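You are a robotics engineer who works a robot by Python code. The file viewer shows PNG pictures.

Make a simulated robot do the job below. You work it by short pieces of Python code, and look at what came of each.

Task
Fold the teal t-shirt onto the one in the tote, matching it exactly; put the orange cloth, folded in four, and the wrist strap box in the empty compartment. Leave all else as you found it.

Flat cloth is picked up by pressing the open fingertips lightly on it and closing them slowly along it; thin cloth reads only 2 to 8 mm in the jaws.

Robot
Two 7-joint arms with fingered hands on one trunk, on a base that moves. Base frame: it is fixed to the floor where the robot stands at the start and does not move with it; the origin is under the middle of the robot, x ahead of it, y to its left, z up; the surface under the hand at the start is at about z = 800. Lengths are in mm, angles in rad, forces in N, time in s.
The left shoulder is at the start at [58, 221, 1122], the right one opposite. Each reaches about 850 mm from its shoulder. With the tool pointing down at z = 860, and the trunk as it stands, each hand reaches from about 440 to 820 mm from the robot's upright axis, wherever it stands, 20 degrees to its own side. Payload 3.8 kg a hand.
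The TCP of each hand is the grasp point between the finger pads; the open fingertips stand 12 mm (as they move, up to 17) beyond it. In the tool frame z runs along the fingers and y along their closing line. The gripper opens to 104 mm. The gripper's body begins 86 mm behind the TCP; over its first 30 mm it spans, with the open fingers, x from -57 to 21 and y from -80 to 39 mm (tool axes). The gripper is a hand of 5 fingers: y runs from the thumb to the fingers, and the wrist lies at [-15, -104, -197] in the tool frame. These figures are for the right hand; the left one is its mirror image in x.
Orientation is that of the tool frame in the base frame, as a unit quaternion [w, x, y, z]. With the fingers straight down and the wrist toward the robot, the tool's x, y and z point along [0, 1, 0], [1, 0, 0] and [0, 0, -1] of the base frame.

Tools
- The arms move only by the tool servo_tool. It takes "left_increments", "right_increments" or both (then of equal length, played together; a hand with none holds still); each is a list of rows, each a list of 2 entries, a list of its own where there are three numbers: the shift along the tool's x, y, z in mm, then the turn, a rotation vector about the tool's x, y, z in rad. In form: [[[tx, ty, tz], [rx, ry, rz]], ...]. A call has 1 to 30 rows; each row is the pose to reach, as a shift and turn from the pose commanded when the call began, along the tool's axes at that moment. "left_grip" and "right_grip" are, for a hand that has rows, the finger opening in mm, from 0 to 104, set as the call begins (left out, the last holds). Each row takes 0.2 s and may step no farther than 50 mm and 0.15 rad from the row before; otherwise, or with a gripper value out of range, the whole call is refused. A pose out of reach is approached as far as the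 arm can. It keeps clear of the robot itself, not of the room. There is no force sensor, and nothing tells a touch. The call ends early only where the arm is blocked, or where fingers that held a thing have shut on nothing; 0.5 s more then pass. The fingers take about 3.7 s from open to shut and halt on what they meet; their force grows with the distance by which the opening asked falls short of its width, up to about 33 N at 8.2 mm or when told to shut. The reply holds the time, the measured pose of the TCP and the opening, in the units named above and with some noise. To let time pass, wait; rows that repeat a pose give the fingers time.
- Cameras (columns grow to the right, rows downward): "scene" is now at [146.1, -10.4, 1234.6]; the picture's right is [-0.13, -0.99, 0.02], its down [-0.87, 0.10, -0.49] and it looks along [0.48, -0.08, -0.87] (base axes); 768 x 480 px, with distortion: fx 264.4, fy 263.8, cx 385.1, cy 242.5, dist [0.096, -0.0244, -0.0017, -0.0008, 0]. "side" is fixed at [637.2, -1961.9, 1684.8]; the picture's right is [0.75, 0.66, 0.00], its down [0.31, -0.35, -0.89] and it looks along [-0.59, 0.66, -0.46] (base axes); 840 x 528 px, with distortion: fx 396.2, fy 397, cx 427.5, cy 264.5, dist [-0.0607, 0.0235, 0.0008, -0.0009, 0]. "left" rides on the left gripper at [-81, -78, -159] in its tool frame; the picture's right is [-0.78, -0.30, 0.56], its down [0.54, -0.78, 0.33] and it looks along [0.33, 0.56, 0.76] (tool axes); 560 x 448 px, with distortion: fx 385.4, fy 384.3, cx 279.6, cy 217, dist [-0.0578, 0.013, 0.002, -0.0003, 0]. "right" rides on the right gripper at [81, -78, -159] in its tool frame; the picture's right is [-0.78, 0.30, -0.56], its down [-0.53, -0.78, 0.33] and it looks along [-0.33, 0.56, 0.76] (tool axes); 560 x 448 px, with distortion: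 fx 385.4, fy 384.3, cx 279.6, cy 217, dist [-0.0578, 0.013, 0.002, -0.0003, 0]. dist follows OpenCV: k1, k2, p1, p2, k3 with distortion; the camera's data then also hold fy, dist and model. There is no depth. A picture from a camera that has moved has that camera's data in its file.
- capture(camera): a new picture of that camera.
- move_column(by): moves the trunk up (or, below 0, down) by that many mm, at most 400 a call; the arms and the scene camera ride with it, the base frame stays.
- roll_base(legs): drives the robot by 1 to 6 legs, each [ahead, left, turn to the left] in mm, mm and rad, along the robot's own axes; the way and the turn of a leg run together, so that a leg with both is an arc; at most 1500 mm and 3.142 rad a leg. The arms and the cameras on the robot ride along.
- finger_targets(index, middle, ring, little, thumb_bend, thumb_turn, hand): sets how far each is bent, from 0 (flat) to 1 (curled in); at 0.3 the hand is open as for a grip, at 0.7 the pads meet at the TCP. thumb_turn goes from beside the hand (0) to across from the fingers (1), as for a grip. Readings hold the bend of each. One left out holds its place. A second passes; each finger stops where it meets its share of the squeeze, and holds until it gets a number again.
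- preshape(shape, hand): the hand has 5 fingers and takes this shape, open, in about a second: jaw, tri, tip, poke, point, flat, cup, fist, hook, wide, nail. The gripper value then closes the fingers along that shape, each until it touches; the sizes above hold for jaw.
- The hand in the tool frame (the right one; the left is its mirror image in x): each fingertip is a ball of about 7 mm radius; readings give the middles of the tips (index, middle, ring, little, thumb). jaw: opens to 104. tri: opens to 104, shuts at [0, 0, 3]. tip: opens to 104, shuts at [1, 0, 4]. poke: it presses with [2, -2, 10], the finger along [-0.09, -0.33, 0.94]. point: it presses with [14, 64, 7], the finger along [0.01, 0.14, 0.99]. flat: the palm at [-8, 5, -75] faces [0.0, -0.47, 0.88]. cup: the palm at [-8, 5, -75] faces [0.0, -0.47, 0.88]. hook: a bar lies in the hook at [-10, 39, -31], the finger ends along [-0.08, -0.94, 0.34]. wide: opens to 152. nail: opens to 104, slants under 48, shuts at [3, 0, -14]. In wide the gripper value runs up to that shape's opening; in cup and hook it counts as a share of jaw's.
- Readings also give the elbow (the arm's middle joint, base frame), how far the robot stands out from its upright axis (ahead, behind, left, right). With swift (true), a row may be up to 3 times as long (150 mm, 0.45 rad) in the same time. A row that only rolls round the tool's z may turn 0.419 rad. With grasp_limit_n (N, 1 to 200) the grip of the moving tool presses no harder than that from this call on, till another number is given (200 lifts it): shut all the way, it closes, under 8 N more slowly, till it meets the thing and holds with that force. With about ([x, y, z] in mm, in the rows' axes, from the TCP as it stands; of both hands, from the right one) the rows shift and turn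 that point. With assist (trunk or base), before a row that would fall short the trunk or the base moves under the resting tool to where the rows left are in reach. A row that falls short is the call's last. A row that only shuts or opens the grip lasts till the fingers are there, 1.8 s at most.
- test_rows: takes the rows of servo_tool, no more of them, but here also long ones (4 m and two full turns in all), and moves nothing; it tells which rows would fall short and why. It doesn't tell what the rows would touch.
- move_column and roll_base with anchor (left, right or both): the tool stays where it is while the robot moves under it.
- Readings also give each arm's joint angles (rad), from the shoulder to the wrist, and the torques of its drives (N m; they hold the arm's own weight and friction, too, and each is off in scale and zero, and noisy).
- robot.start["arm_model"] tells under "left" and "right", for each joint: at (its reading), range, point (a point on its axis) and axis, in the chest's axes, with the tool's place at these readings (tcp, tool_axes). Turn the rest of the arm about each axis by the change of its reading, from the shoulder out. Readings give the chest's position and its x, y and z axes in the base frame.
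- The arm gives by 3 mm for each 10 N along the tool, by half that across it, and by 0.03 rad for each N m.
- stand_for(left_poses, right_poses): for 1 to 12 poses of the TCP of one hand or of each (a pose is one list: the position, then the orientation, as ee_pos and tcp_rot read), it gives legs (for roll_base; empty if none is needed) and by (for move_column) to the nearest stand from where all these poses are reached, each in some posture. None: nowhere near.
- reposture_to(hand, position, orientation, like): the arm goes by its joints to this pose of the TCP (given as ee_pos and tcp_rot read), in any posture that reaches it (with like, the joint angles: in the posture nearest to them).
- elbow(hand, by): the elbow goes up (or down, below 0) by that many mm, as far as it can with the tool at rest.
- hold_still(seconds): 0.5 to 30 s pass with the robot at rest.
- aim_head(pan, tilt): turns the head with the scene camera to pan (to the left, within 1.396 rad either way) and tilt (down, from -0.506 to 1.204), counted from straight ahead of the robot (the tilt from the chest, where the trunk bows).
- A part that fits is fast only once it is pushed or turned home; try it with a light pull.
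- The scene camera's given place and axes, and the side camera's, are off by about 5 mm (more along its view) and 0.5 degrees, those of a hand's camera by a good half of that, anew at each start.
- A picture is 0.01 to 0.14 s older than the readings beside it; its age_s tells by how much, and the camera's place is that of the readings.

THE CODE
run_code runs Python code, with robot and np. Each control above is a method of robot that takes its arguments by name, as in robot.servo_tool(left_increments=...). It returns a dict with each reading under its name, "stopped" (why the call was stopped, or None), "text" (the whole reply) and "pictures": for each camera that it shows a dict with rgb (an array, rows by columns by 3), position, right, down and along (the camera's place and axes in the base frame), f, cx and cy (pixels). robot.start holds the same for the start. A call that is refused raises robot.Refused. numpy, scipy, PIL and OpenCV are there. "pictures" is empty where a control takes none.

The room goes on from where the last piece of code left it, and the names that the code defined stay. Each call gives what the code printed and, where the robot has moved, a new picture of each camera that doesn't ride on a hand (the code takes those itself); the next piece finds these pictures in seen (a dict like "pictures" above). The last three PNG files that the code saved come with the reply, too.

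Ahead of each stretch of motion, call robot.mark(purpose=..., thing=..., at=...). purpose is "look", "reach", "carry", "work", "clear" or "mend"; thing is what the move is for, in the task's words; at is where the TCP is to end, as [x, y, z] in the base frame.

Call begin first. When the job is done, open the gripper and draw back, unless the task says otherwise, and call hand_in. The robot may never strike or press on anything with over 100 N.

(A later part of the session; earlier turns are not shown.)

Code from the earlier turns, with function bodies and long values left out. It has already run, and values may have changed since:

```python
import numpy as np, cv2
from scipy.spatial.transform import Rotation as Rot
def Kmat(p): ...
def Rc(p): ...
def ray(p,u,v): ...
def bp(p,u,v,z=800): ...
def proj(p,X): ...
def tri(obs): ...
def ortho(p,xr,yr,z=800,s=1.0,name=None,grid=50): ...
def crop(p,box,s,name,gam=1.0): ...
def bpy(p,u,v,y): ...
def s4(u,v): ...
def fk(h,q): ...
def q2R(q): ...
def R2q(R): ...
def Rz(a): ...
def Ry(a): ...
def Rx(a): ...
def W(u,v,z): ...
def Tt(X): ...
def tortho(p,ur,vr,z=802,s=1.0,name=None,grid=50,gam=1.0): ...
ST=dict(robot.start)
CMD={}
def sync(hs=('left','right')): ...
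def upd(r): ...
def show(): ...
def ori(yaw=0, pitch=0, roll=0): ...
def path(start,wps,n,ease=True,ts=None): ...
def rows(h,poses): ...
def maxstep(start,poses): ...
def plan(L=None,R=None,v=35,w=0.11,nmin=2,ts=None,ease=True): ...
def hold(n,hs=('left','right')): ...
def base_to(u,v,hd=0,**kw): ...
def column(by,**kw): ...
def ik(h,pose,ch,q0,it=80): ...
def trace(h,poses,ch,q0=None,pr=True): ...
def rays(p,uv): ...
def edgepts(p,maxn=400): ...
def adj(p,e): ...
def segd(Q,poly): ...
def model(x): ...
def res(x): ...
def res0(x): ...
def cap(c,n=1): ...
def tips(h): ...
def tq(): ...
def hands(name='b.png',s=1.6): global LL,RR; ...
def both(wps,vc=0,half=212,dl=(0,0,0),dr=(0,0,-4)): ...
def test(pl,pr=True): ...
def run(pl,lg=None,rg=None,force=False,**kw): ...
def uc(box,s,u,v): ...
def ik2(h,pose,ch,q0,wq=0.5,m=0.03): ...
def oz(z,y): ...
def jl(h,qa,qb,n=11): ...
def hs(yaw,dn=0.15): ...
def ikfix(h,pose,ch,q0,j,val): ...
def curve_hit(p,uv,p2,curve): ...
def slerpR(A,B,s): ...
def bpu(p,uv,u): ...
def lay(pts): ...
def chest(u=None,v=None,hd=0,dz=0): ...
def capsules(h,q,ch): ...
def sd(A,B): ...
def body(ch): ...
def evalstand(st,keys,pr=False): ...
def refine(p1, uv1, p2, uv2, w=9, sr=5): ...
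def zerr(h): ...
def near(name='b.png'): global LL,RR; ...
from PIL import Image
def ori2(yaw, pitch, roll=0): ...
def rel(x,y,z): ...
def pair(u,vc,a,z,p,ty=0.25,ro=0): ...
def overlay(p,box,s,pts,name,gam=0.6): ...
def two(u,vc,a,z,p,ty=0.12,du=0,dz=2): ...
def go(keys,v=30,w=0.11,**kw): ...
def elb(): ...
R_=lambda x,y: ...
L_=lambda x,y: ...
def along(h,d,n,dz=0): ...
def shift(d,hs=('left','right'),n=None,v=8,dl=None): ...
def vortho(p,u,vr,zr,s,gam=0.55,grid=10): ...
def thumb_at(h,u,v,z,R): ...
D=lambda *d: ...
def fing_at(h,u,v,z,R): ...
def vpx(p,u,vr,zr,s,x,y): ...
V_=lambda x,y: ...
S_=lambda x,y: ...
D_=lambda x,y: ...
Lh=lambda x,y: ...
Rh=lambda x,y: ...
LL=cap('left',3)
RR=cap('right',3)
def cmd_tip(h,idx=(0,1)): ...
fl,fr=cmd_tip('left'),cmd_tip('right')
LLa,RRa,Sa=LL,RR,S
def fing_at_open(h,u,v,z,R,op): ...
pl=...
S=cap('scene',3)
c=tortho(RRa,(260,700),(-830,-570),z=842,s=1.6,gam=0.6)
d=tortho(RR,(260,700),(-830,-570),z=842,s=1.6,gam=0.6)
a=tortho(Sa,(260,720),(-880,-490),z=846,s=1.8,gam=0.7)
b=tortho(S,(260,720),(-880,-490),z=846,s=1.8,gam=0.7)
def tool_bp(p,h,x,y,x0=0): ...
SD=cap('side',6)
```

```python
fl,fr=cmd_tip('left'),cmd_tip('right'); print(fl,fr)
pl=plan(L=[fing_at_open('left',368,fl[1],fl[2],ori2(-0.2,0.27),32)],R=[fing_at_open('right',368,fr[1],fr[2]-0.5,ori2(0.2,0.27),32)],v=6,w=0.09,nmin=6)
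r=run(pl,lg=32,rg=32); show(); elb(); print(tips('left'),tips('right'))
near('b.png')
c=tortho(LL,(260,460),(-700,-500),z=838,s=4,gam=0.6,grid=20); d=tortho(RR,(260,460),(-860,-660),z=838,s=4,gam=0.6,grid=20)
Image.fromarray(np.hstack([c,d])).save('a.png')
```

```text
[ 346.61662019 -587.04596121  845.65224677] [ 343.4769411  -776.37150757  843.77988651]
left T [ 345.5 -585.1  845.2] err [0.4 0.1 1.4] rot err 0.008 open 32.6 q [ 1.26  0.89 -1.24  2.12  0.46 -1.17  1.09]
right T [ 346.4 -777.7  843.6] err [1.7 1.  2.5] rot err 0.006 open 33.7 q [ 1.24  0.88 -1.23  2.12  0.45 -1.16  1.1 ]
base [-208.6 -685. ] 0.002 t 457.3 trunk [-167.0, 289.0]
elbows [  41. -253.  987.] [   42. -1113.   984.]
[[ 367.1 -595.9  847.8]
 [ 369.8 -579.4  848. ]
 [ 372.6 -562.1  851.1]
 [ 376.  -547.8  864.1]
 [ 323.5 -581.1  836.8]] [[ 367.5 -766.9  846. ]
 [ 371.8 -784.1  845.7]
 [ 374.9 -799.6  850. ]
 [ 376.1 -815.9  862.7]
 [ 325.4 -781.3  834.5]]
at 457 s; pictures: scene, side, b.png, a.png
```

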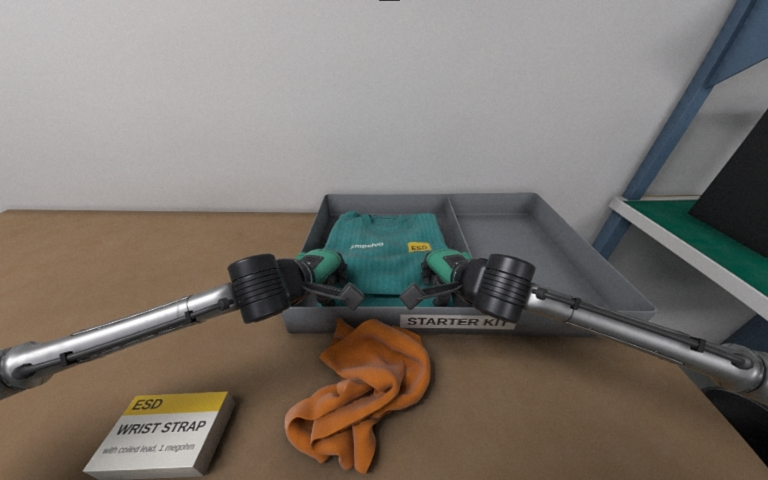

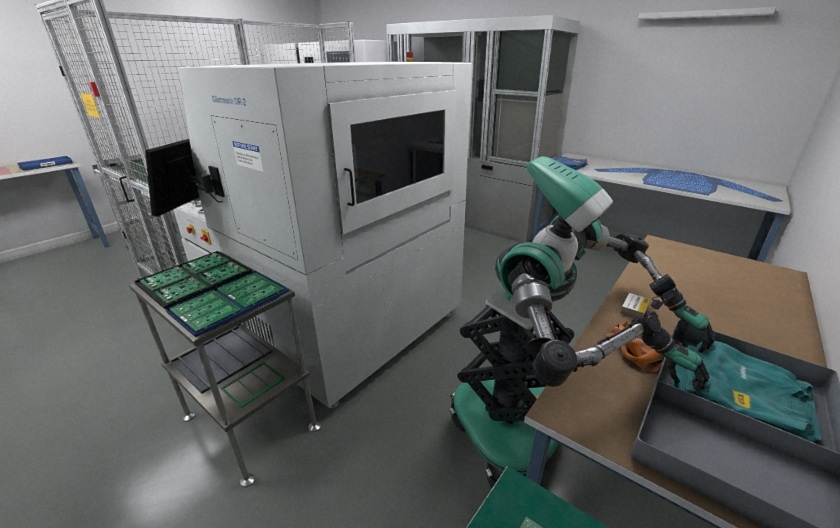

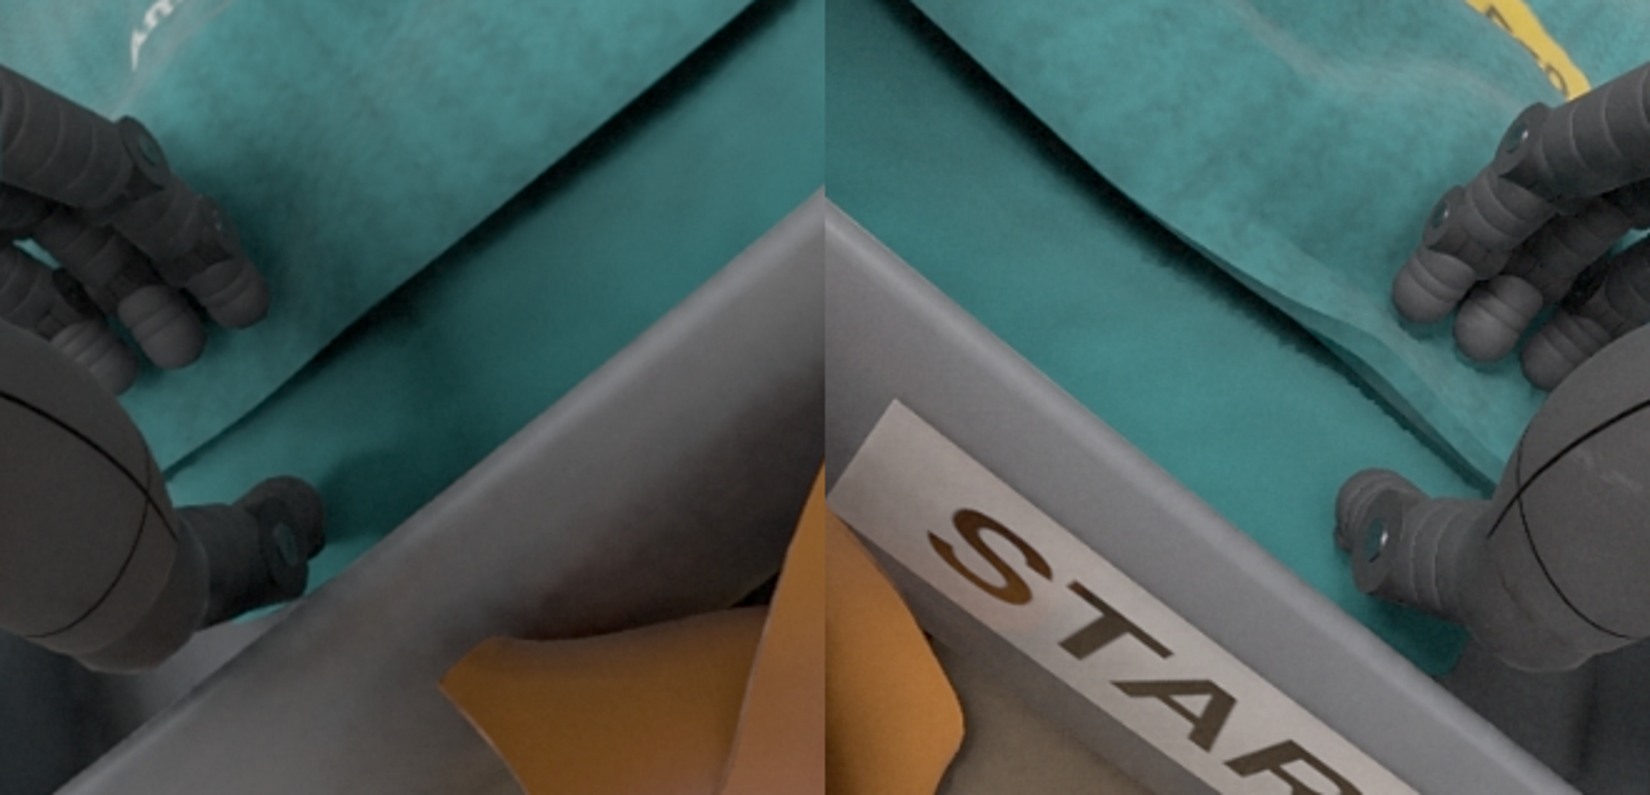

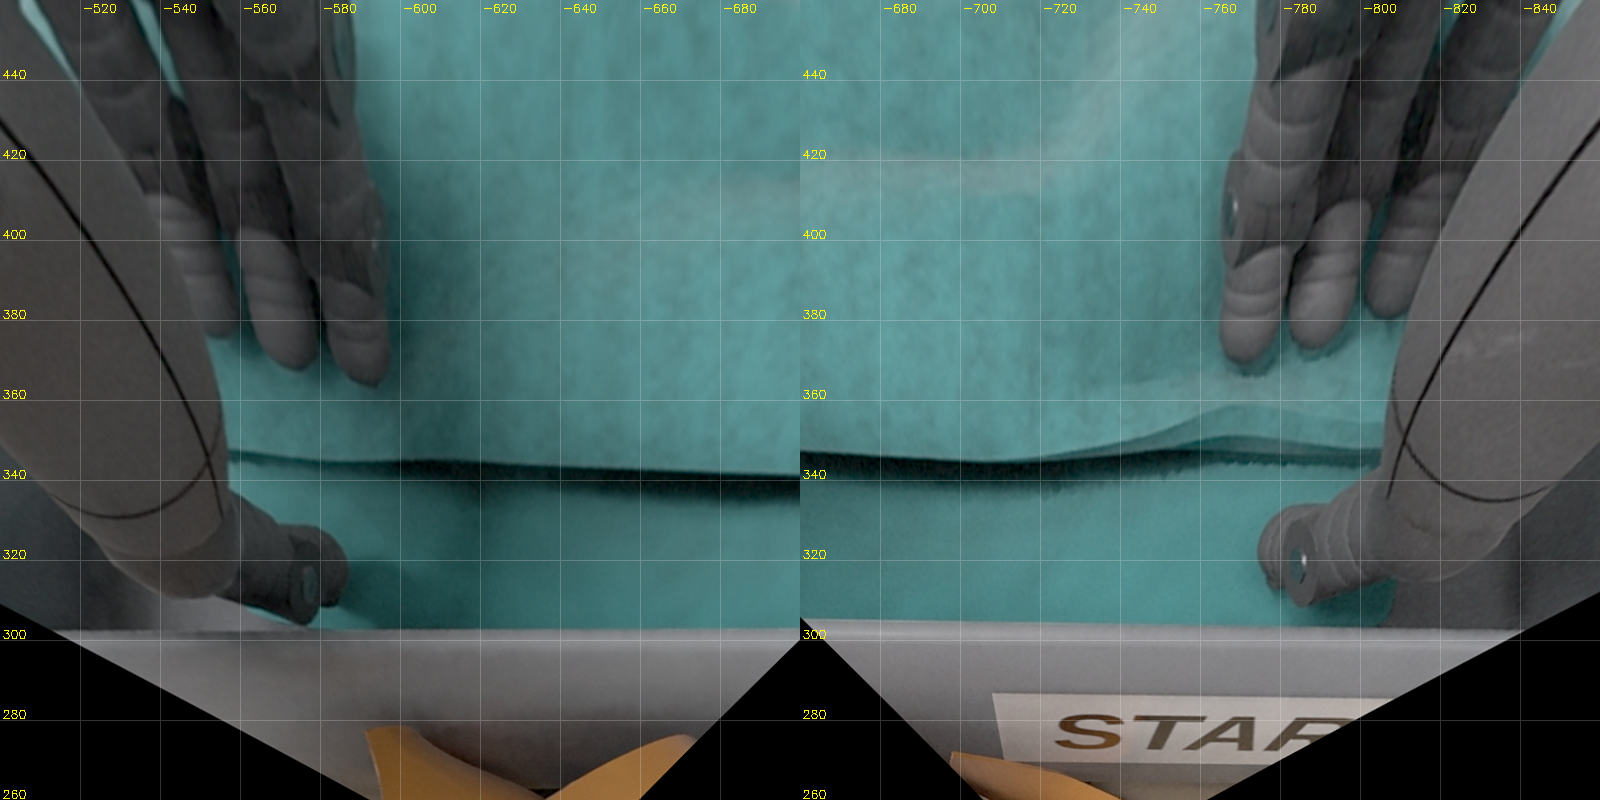

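```python
pl={}
for h,du in(('left',8),('right',10)):
    p,R=CMD[h]
    rows=[(p+D(du*0.15,0,7),R),(p+D(du*0.85,0,8),R),(p+D(du,0,0),R)]
    pl[h]=rows
r=run(pl)
pl={}
for h in('left','right'):
    p,R=CMD[h]; e=R@np.array([0,15.,0]); e[2]=2.5
    pl[h]=[(p+e*min(1,(i+1)/6),R) for i in range(10)]
r=run(pl,lg=0,rg=0,grasp_limit_n=18); show(); print(tips('left'),tips('right'))
near('a.png')
pl=plan(L=[(CMD['left'][0]+D(-4,0,18),ori2(-0.2,0.15))],R=[(CMD['right'][0]+D(-4,0,18),ori2(0.2,0.15))],v=6,w=0.05)
r=run(pl); show(); print(r['stopped'])
near('b.png')
S=cap('scene',3); crop(S,(250,160,530,350),5,'c.png',0.75)
```

```text
Traceback (most recent call last):
  File "code137", line 6, in <module>
    r=run(pl)
  File "code15", line 12, in run
    if not force and not test(pl,False):
                         ~~~~^^^^^^^^^^
  File "code15", line 6, in test
    r=robot.test_rows(**{h+'_increments':rows(h,[pl[h][i] for i in idx]) for h in pl})
                                         ~~~~^^^^^^^^^^^^^^^^^^^^^^^^^^^
TypeError: 'list' object is not callable
at 457 s; pictures: none, as the robot has not moved
```

```python
def rows(h,poses):
    p0,R0=CMD[h]
    return [[(R0.T@(p-p0)).tolist(),Rot.from_matrix(R0.T@R).as_rotvec().tolist()] for p,R in poses]
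pl={}
for h,du in(('left',8),('right',10)):
    p,R=CMD[h]
    pl[h]=[(p+D(du*0.15,0,7),R),(p+D(du*0.85,0,8),R),(p+D(du,0,0),R)]
r=run(pl)
pl={}
for h in('left','right'):
    p,R=CMD[h]; e=R@np.array([0,15.,0]); e[2]=2.5
    pl[h]=[(p+e*min(1,(i+1)/6),R) for i in range(10)]
r=run(pl,lg=0,rg=0,grasp_limit_n=18); show(); print(tips('left'),tips('right'))
near('a.png')
pl=plan(L=[(CMD['left'][0]+D(-4,0,18),ori2(-0.2,0.15))],R=[(CMD['right'][0]+D(-4,0,18),ori2(0.2,0.15))],v=6,w=0.05)
r=run(pl); show(); print(r['stopped'])
near('b.png')
S=cap('scene',3); crop(S,(250,160,530,350),5,'c.png',0.75)
```

```text
left T [ 368.2 -588.1  848. ] err [ 0.9 -0.   1.7] rot err 0.01 open 0.0 q [ 1.3   0.84 -1.25  2.03  0.49 -1.14  1.06]
right T [ 370.2 -775.2  846. ] err [1.4 0.7 2.4] rot err 0.005 open 0.0 q [ 1.26  0.83 -1.21  2.03  0.48 -1.14  1.05]
base [-208.6 -685. ] 0.002 t 460.9 trunk [-167.0, 289.0]
[[ 371.  -594.   845.2]
 [ 371.7 -578.2  844.5]
 [ 373.9 -560.9  847.4]
 [ 374.8 -546.7  861.2]
 [ 365.3 -585.2  844.7]] [[ 370.6 -767.7  842.6]
 [ 375.  -784.8  842.4]
 [ 375.5 -801.3  846.4]
 [ 376.9 -817.9  858.9]
 [ 363.4 -776.3  841.8]]
left T [ 364.2 -588.1  865.6] err [ 0.9 -0.1  1.3] rot err 0.006 open 0.0 q [ 1.38  0.81 -1.22  1.99  0.69 -1.24  0.96]
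right T [ 366.5 -775.3  863. ] err [1.7 0.5 1.4] rot err 0.009 open 0.0 q [ 1.34  0.8  -1.18  1.98  0.66 -1.24  0.96]
base [-208.6 -685. ] 0.002 t 462.2 trunk [-167.0, 289.0]
None
at 466 s; pictures: scene, side, a.png, b.png, c.png
```

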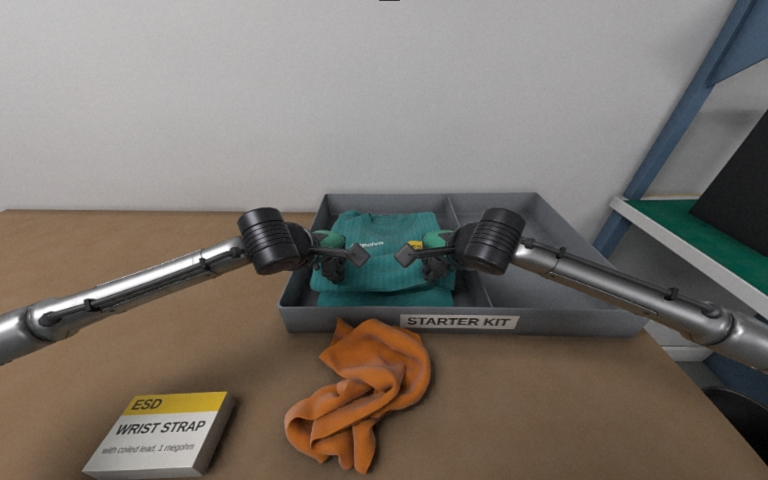

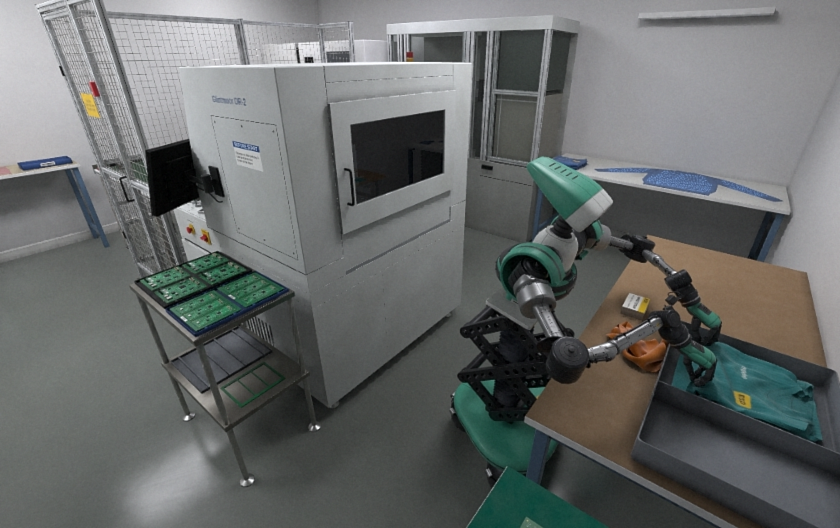

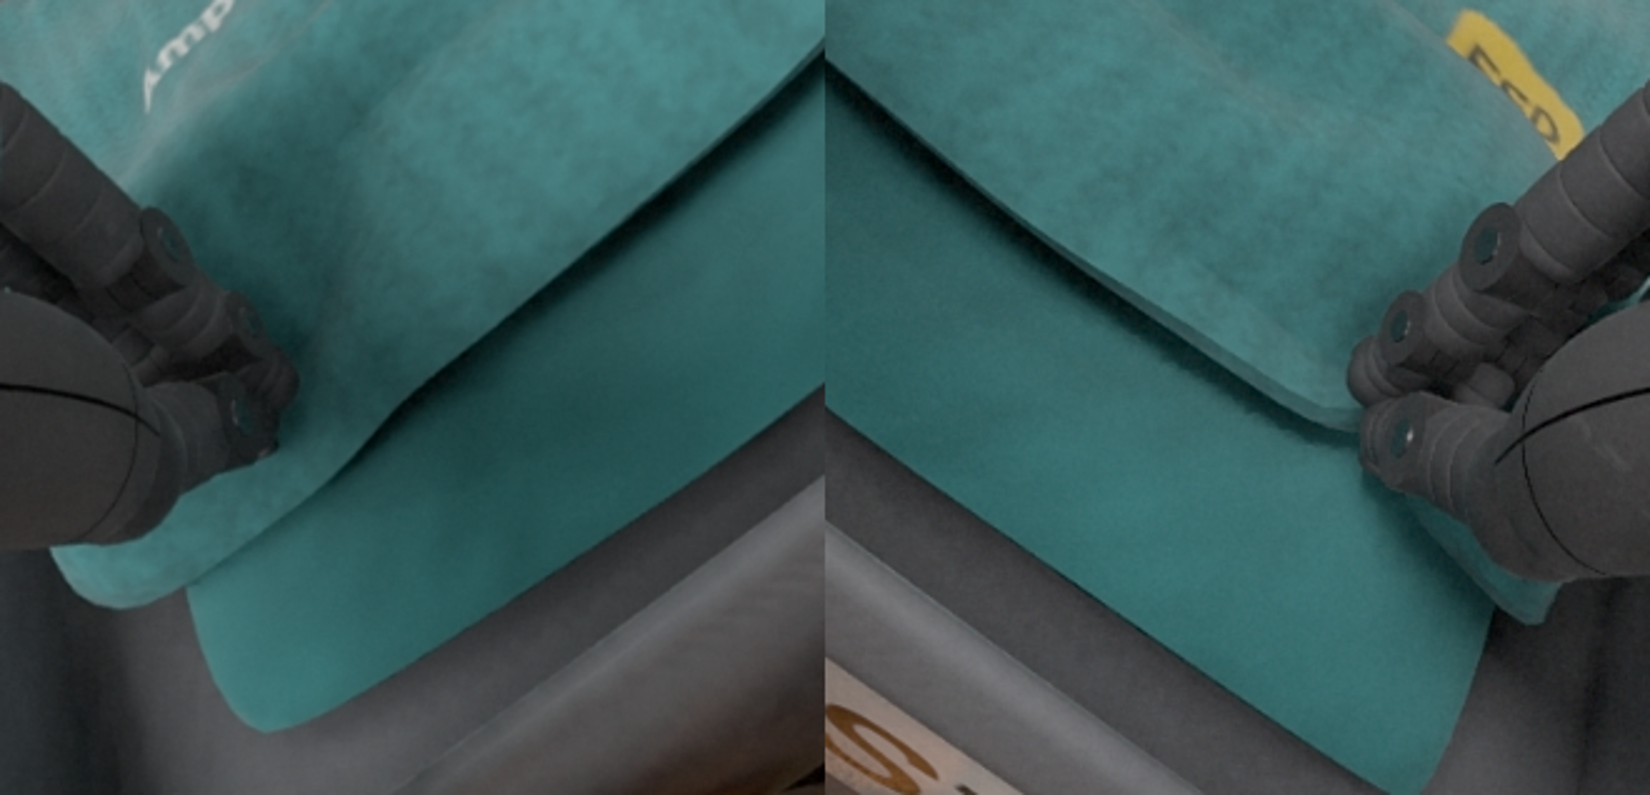

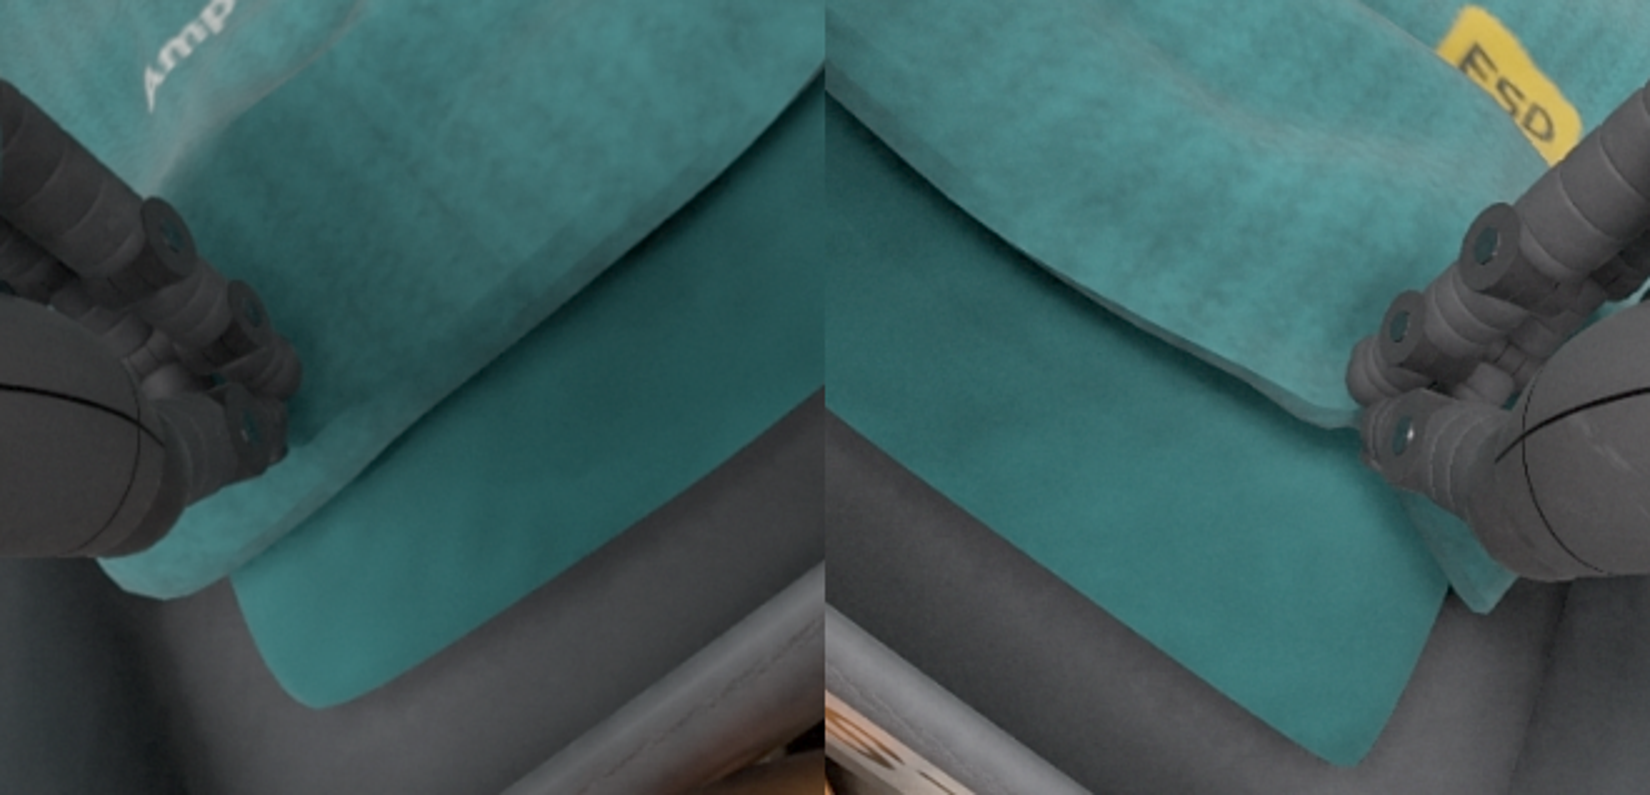

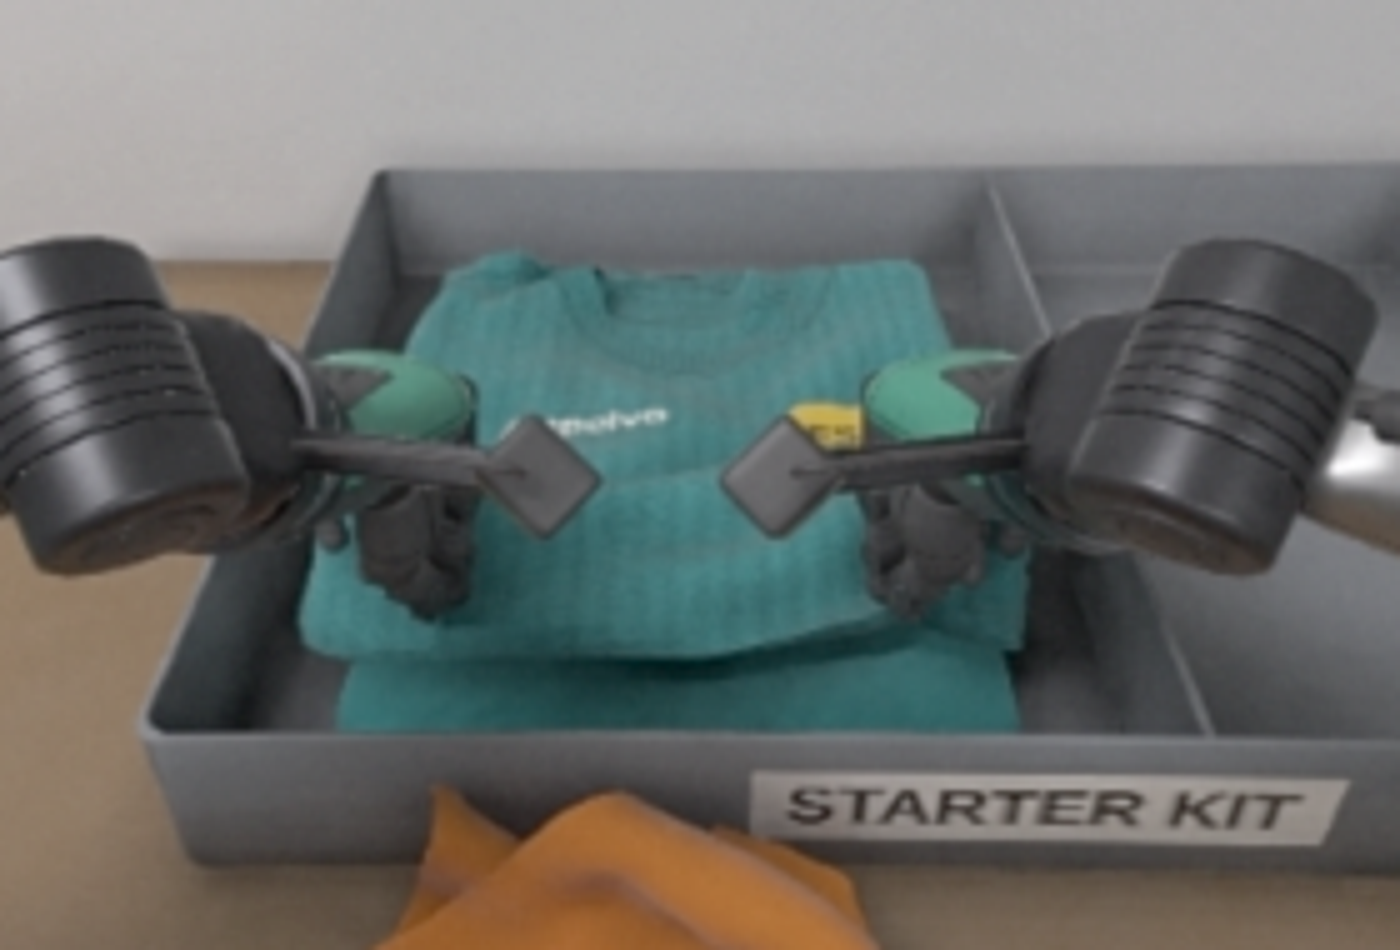

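```python
LL=cap('left',5); RR=cap('right',5)
crop(LL,(220,230,380,390),7,'a.png',0.5)
crop(RR,(180,230,340,390),7,'b.png',0.5)
for h in('left','right'): print(ST[h+'_bend'],np.round(ST[h+'_fingertips'],1).tolist())
```

```text
[0.7, 0.71, 0.72, 0.72, 0.7, 1.0] [[-5.3, 3.1, 3.7], [11.3, 1.1, 3.9], [27.7, 0.0, 0.9], [42.0, 1.8, -12.8], [2.2, -4.1, 2.3]]
[0.7, 0.71, 0.72, 0.72, 0.7, 1.0] [[7.2, 0.9, 3.8], [-10.4, 1.7, 4.2], [-26.6, 0.1, -0.5], [-43.1, 1.6, -13.2], [-0.7, -6.3, 2.1]]
at 472 s; pictures: a.png, b.png
```

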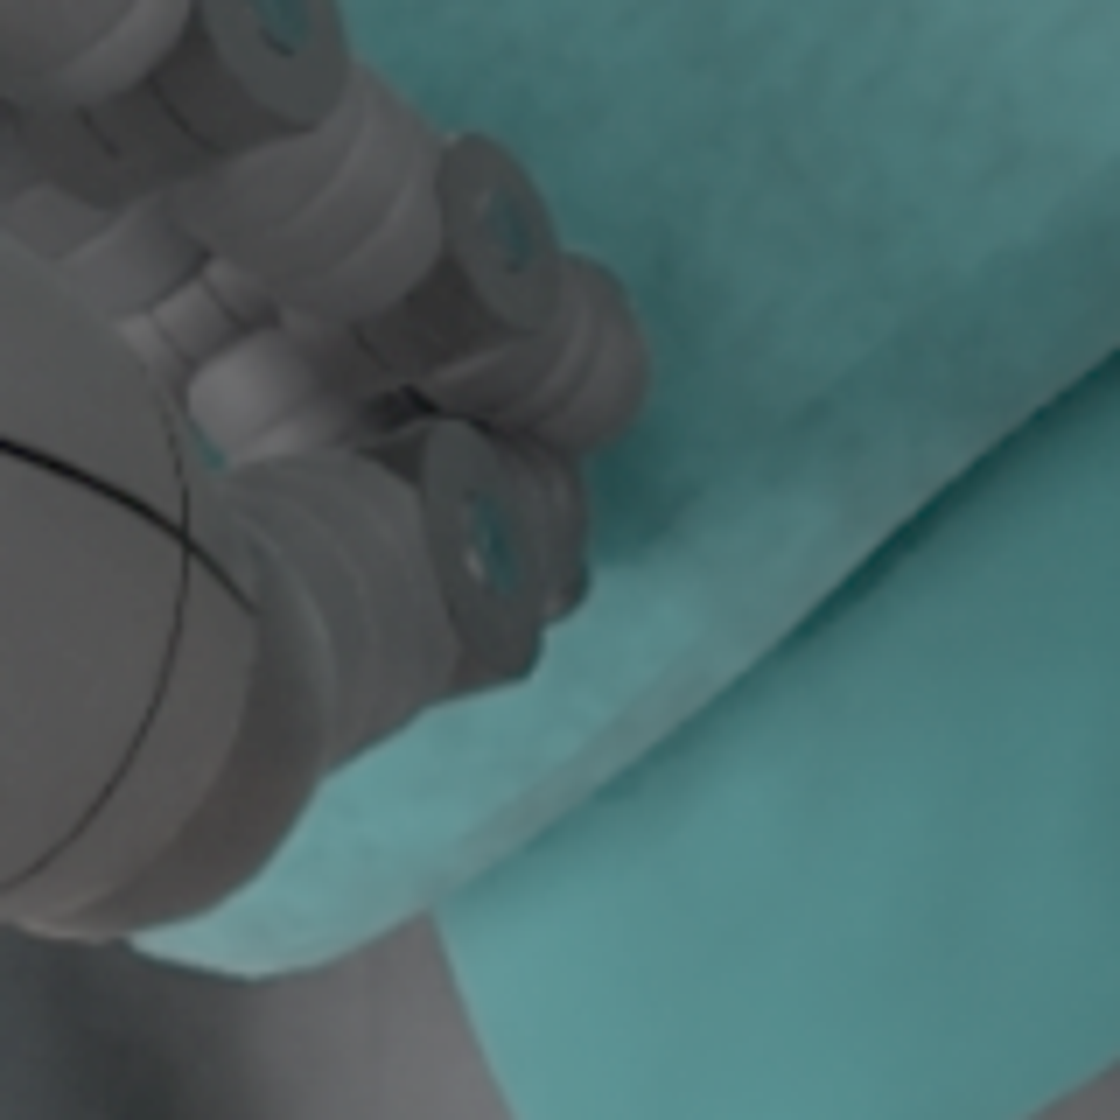

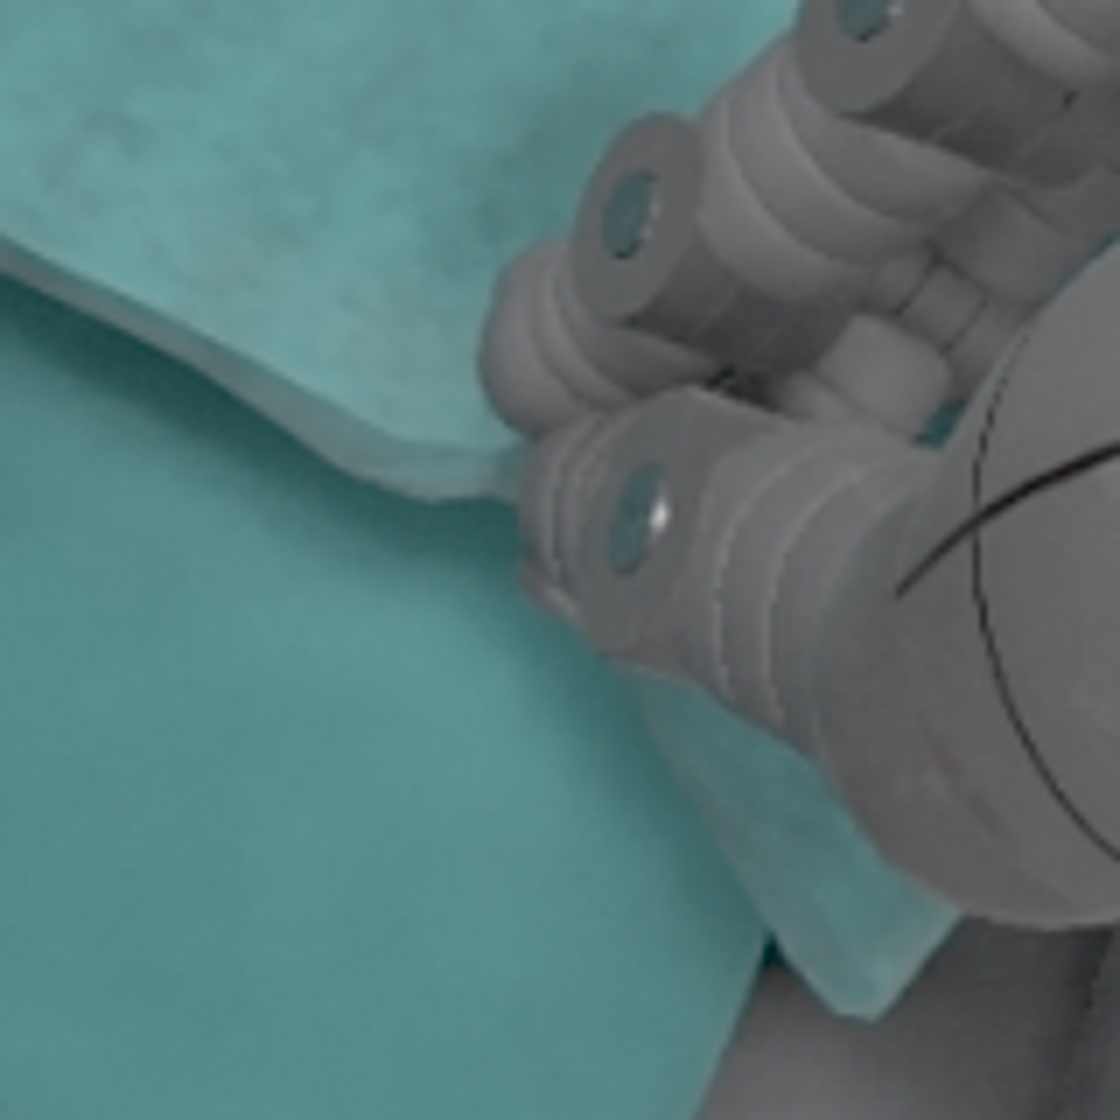

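```python
Rl=ori2(-0.2,0.35)
def thumb_at_open(h,u,v,z,R,op):
    t=np.array([0.,-(op/2+8),2.5]); return (W(u,v,z)-R@t,R)
A=thumb_at_open('left',329,-581,858,ori2(-0.2,0.25),36); B=thumb_at_open('left',331,-581,832.5,Rl,36)
pl=plan(L=[(CMD['left'][0]+D(-4,1,8),ori2(-0.2,0.17)),A,B],v=9,w=0.06,nmin=8)
r=run(pl,lg=36); show(); print(tips('left'))
LL=cap('left',3); crop(LL,(190,200,420,420),5,'a.png',0.5)
```

```text
left T [ 355.5 -585.9  846.9] err [ 1.4 -0.2  3.1] rot err 0.006 open 35.5 q [ 1.25  0.9  -1.26  2.12  0.35 -1.11  1.15]
right T [ 366.3 -775.3  862.9] err [1.5 0.5 1.3] rot err 0.008 open 0.0 q [ 1.33  0.8  -1.18  1.98  0.66 -1.24  0.96]
base [-208.7 -685. ] 0.002 t 476.6 trunk [-167.0, 289.0]
[[ 379.3 -597.2  852.4]
 [ 381.6 -579.1  851.1]
 [ 384.1 -563.1  854.9]
 [ 384.3 -548.6  867.9]
 [ 334.  -581.1  835.6]]
at 477 s; pictures: scene, side, a.png
```

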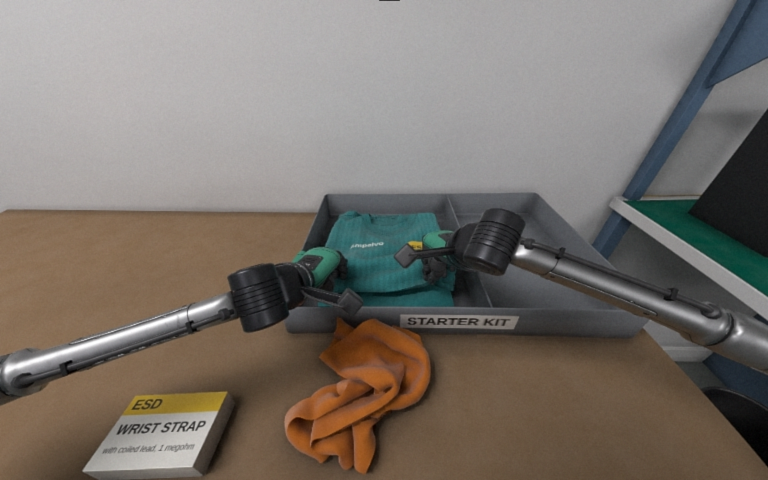

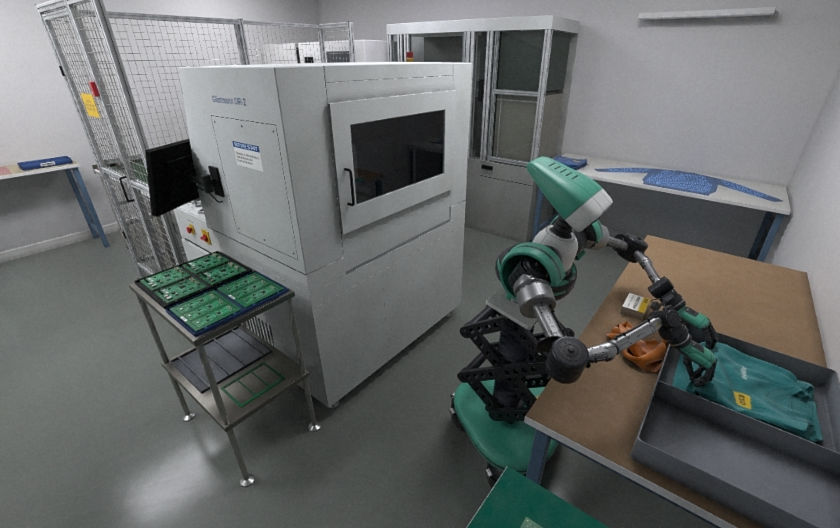

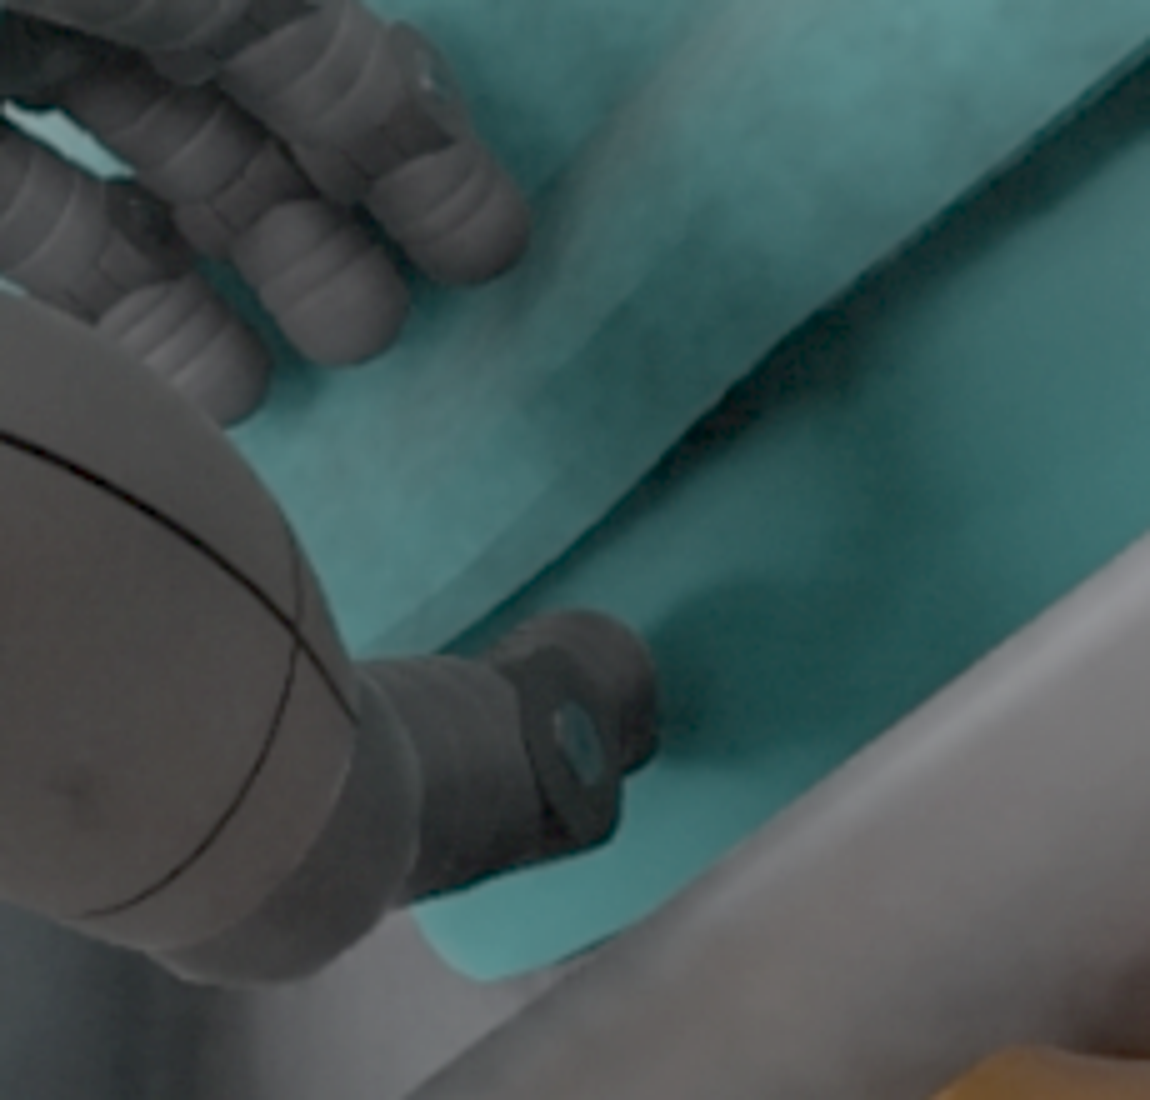

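```python
A=thumb_at_open('left',340,-583,834.3,ori2(-0.2,0.43),36); B=thumb_at_open('left',352,-585,834.3,ori2(-0.2,0.52),36)
pl=plan(L=[A,B],v=5,w=0.06,nmin=4)
r=run(pl); print(zerr('left'),tips('left'))
LL=cap('left',2); crop(LL,(190,200,420,420),4,'a.png',0.5)
```

```text
2.111568466868789 [[ 395.8 -600.1  860.5]
 [ 399.3 -582.2  859.7]
 [ 401.2 -566.1  863.4]
 [ 399.4 -551.1  875.8]
 [ 354.  -583.5  836.1]]
at 478 s; pictures: scene, side, a.png
```

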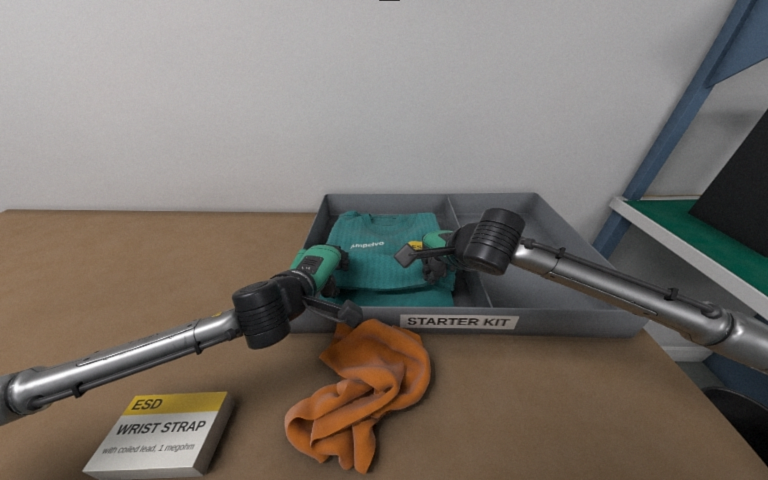

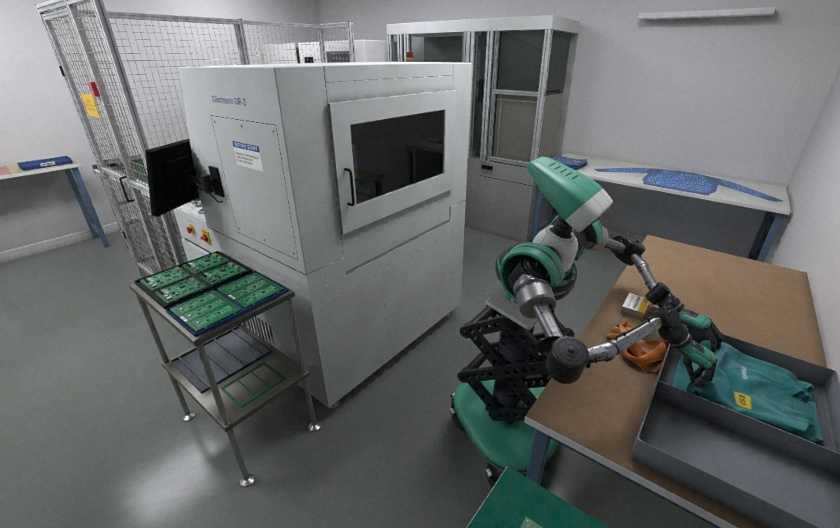

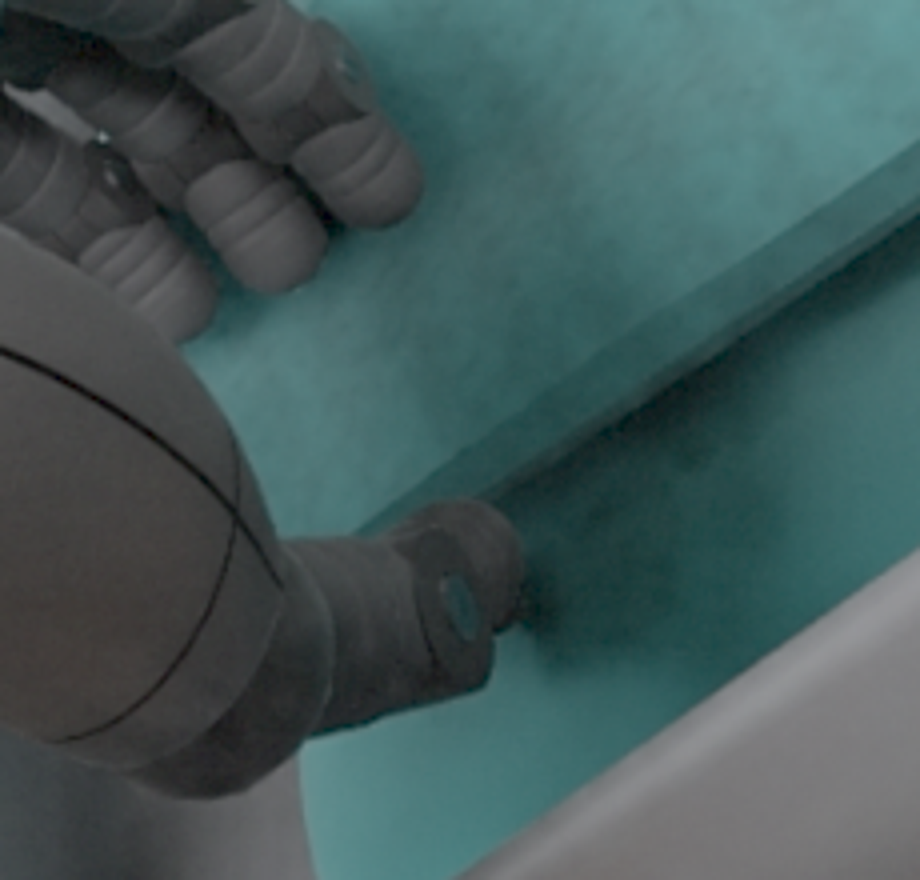

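```python
rw=[]
for i in range(11):
    s=min(1,(i+1)/7.); op=36*(1-s)-4*s
    rw.append(thumb_at_open('left',352+8*s,-585,834.3+4*s**2,ori2(-0.2,0.52-0.17*min(1,s*2)),op))
r=run({'left':rw},lg=0,grasp_limit_n=18); print(zerr('left'),tips('left'),ST['left_opening'])
LL=cap('left',2); crop(LL,(190,200,420,420),4,'a.png',0.5)
pl=plan(L=[(W(362,-588,864),ori2(-0.2,0.15))],v=7,w=0.05)
r=run(pl); show()
near('b.png')
S=cap('scene',3); crop(S,(250,160,530,350),5,'c.png',0.75)
```

```text
4.49418137314899 [[ 373.4 -594.1  845.1]
 [ 376.2 -576.4  845.6]
 [ 374.7 -558.6  847.3]
 [ 372.2 -543.1  858.9]
 [ 357.3 -584.7  840.3]] 0.0
left T [ 363.5 -587.7  864.9] err [1.5 0.3 0.9] rot err 0.006 open 0.0 q [ 1.38  0.82 -1.23  2.    0.68 -1.23  0.98]
right T [ 366.5 -775.2  863.1] err [1.7 0.6 1.5] rot err 0.008 open 0.0 q [ 1.34  0.8  -1.18  1.98  0.66 -1.24  0.96]
base [-208.6 -685. ] 0.002 t 482.7 trunk [-167.0, 289.0]
at 483 s; pictures: scene, side, a.png, b.png, c.png
```

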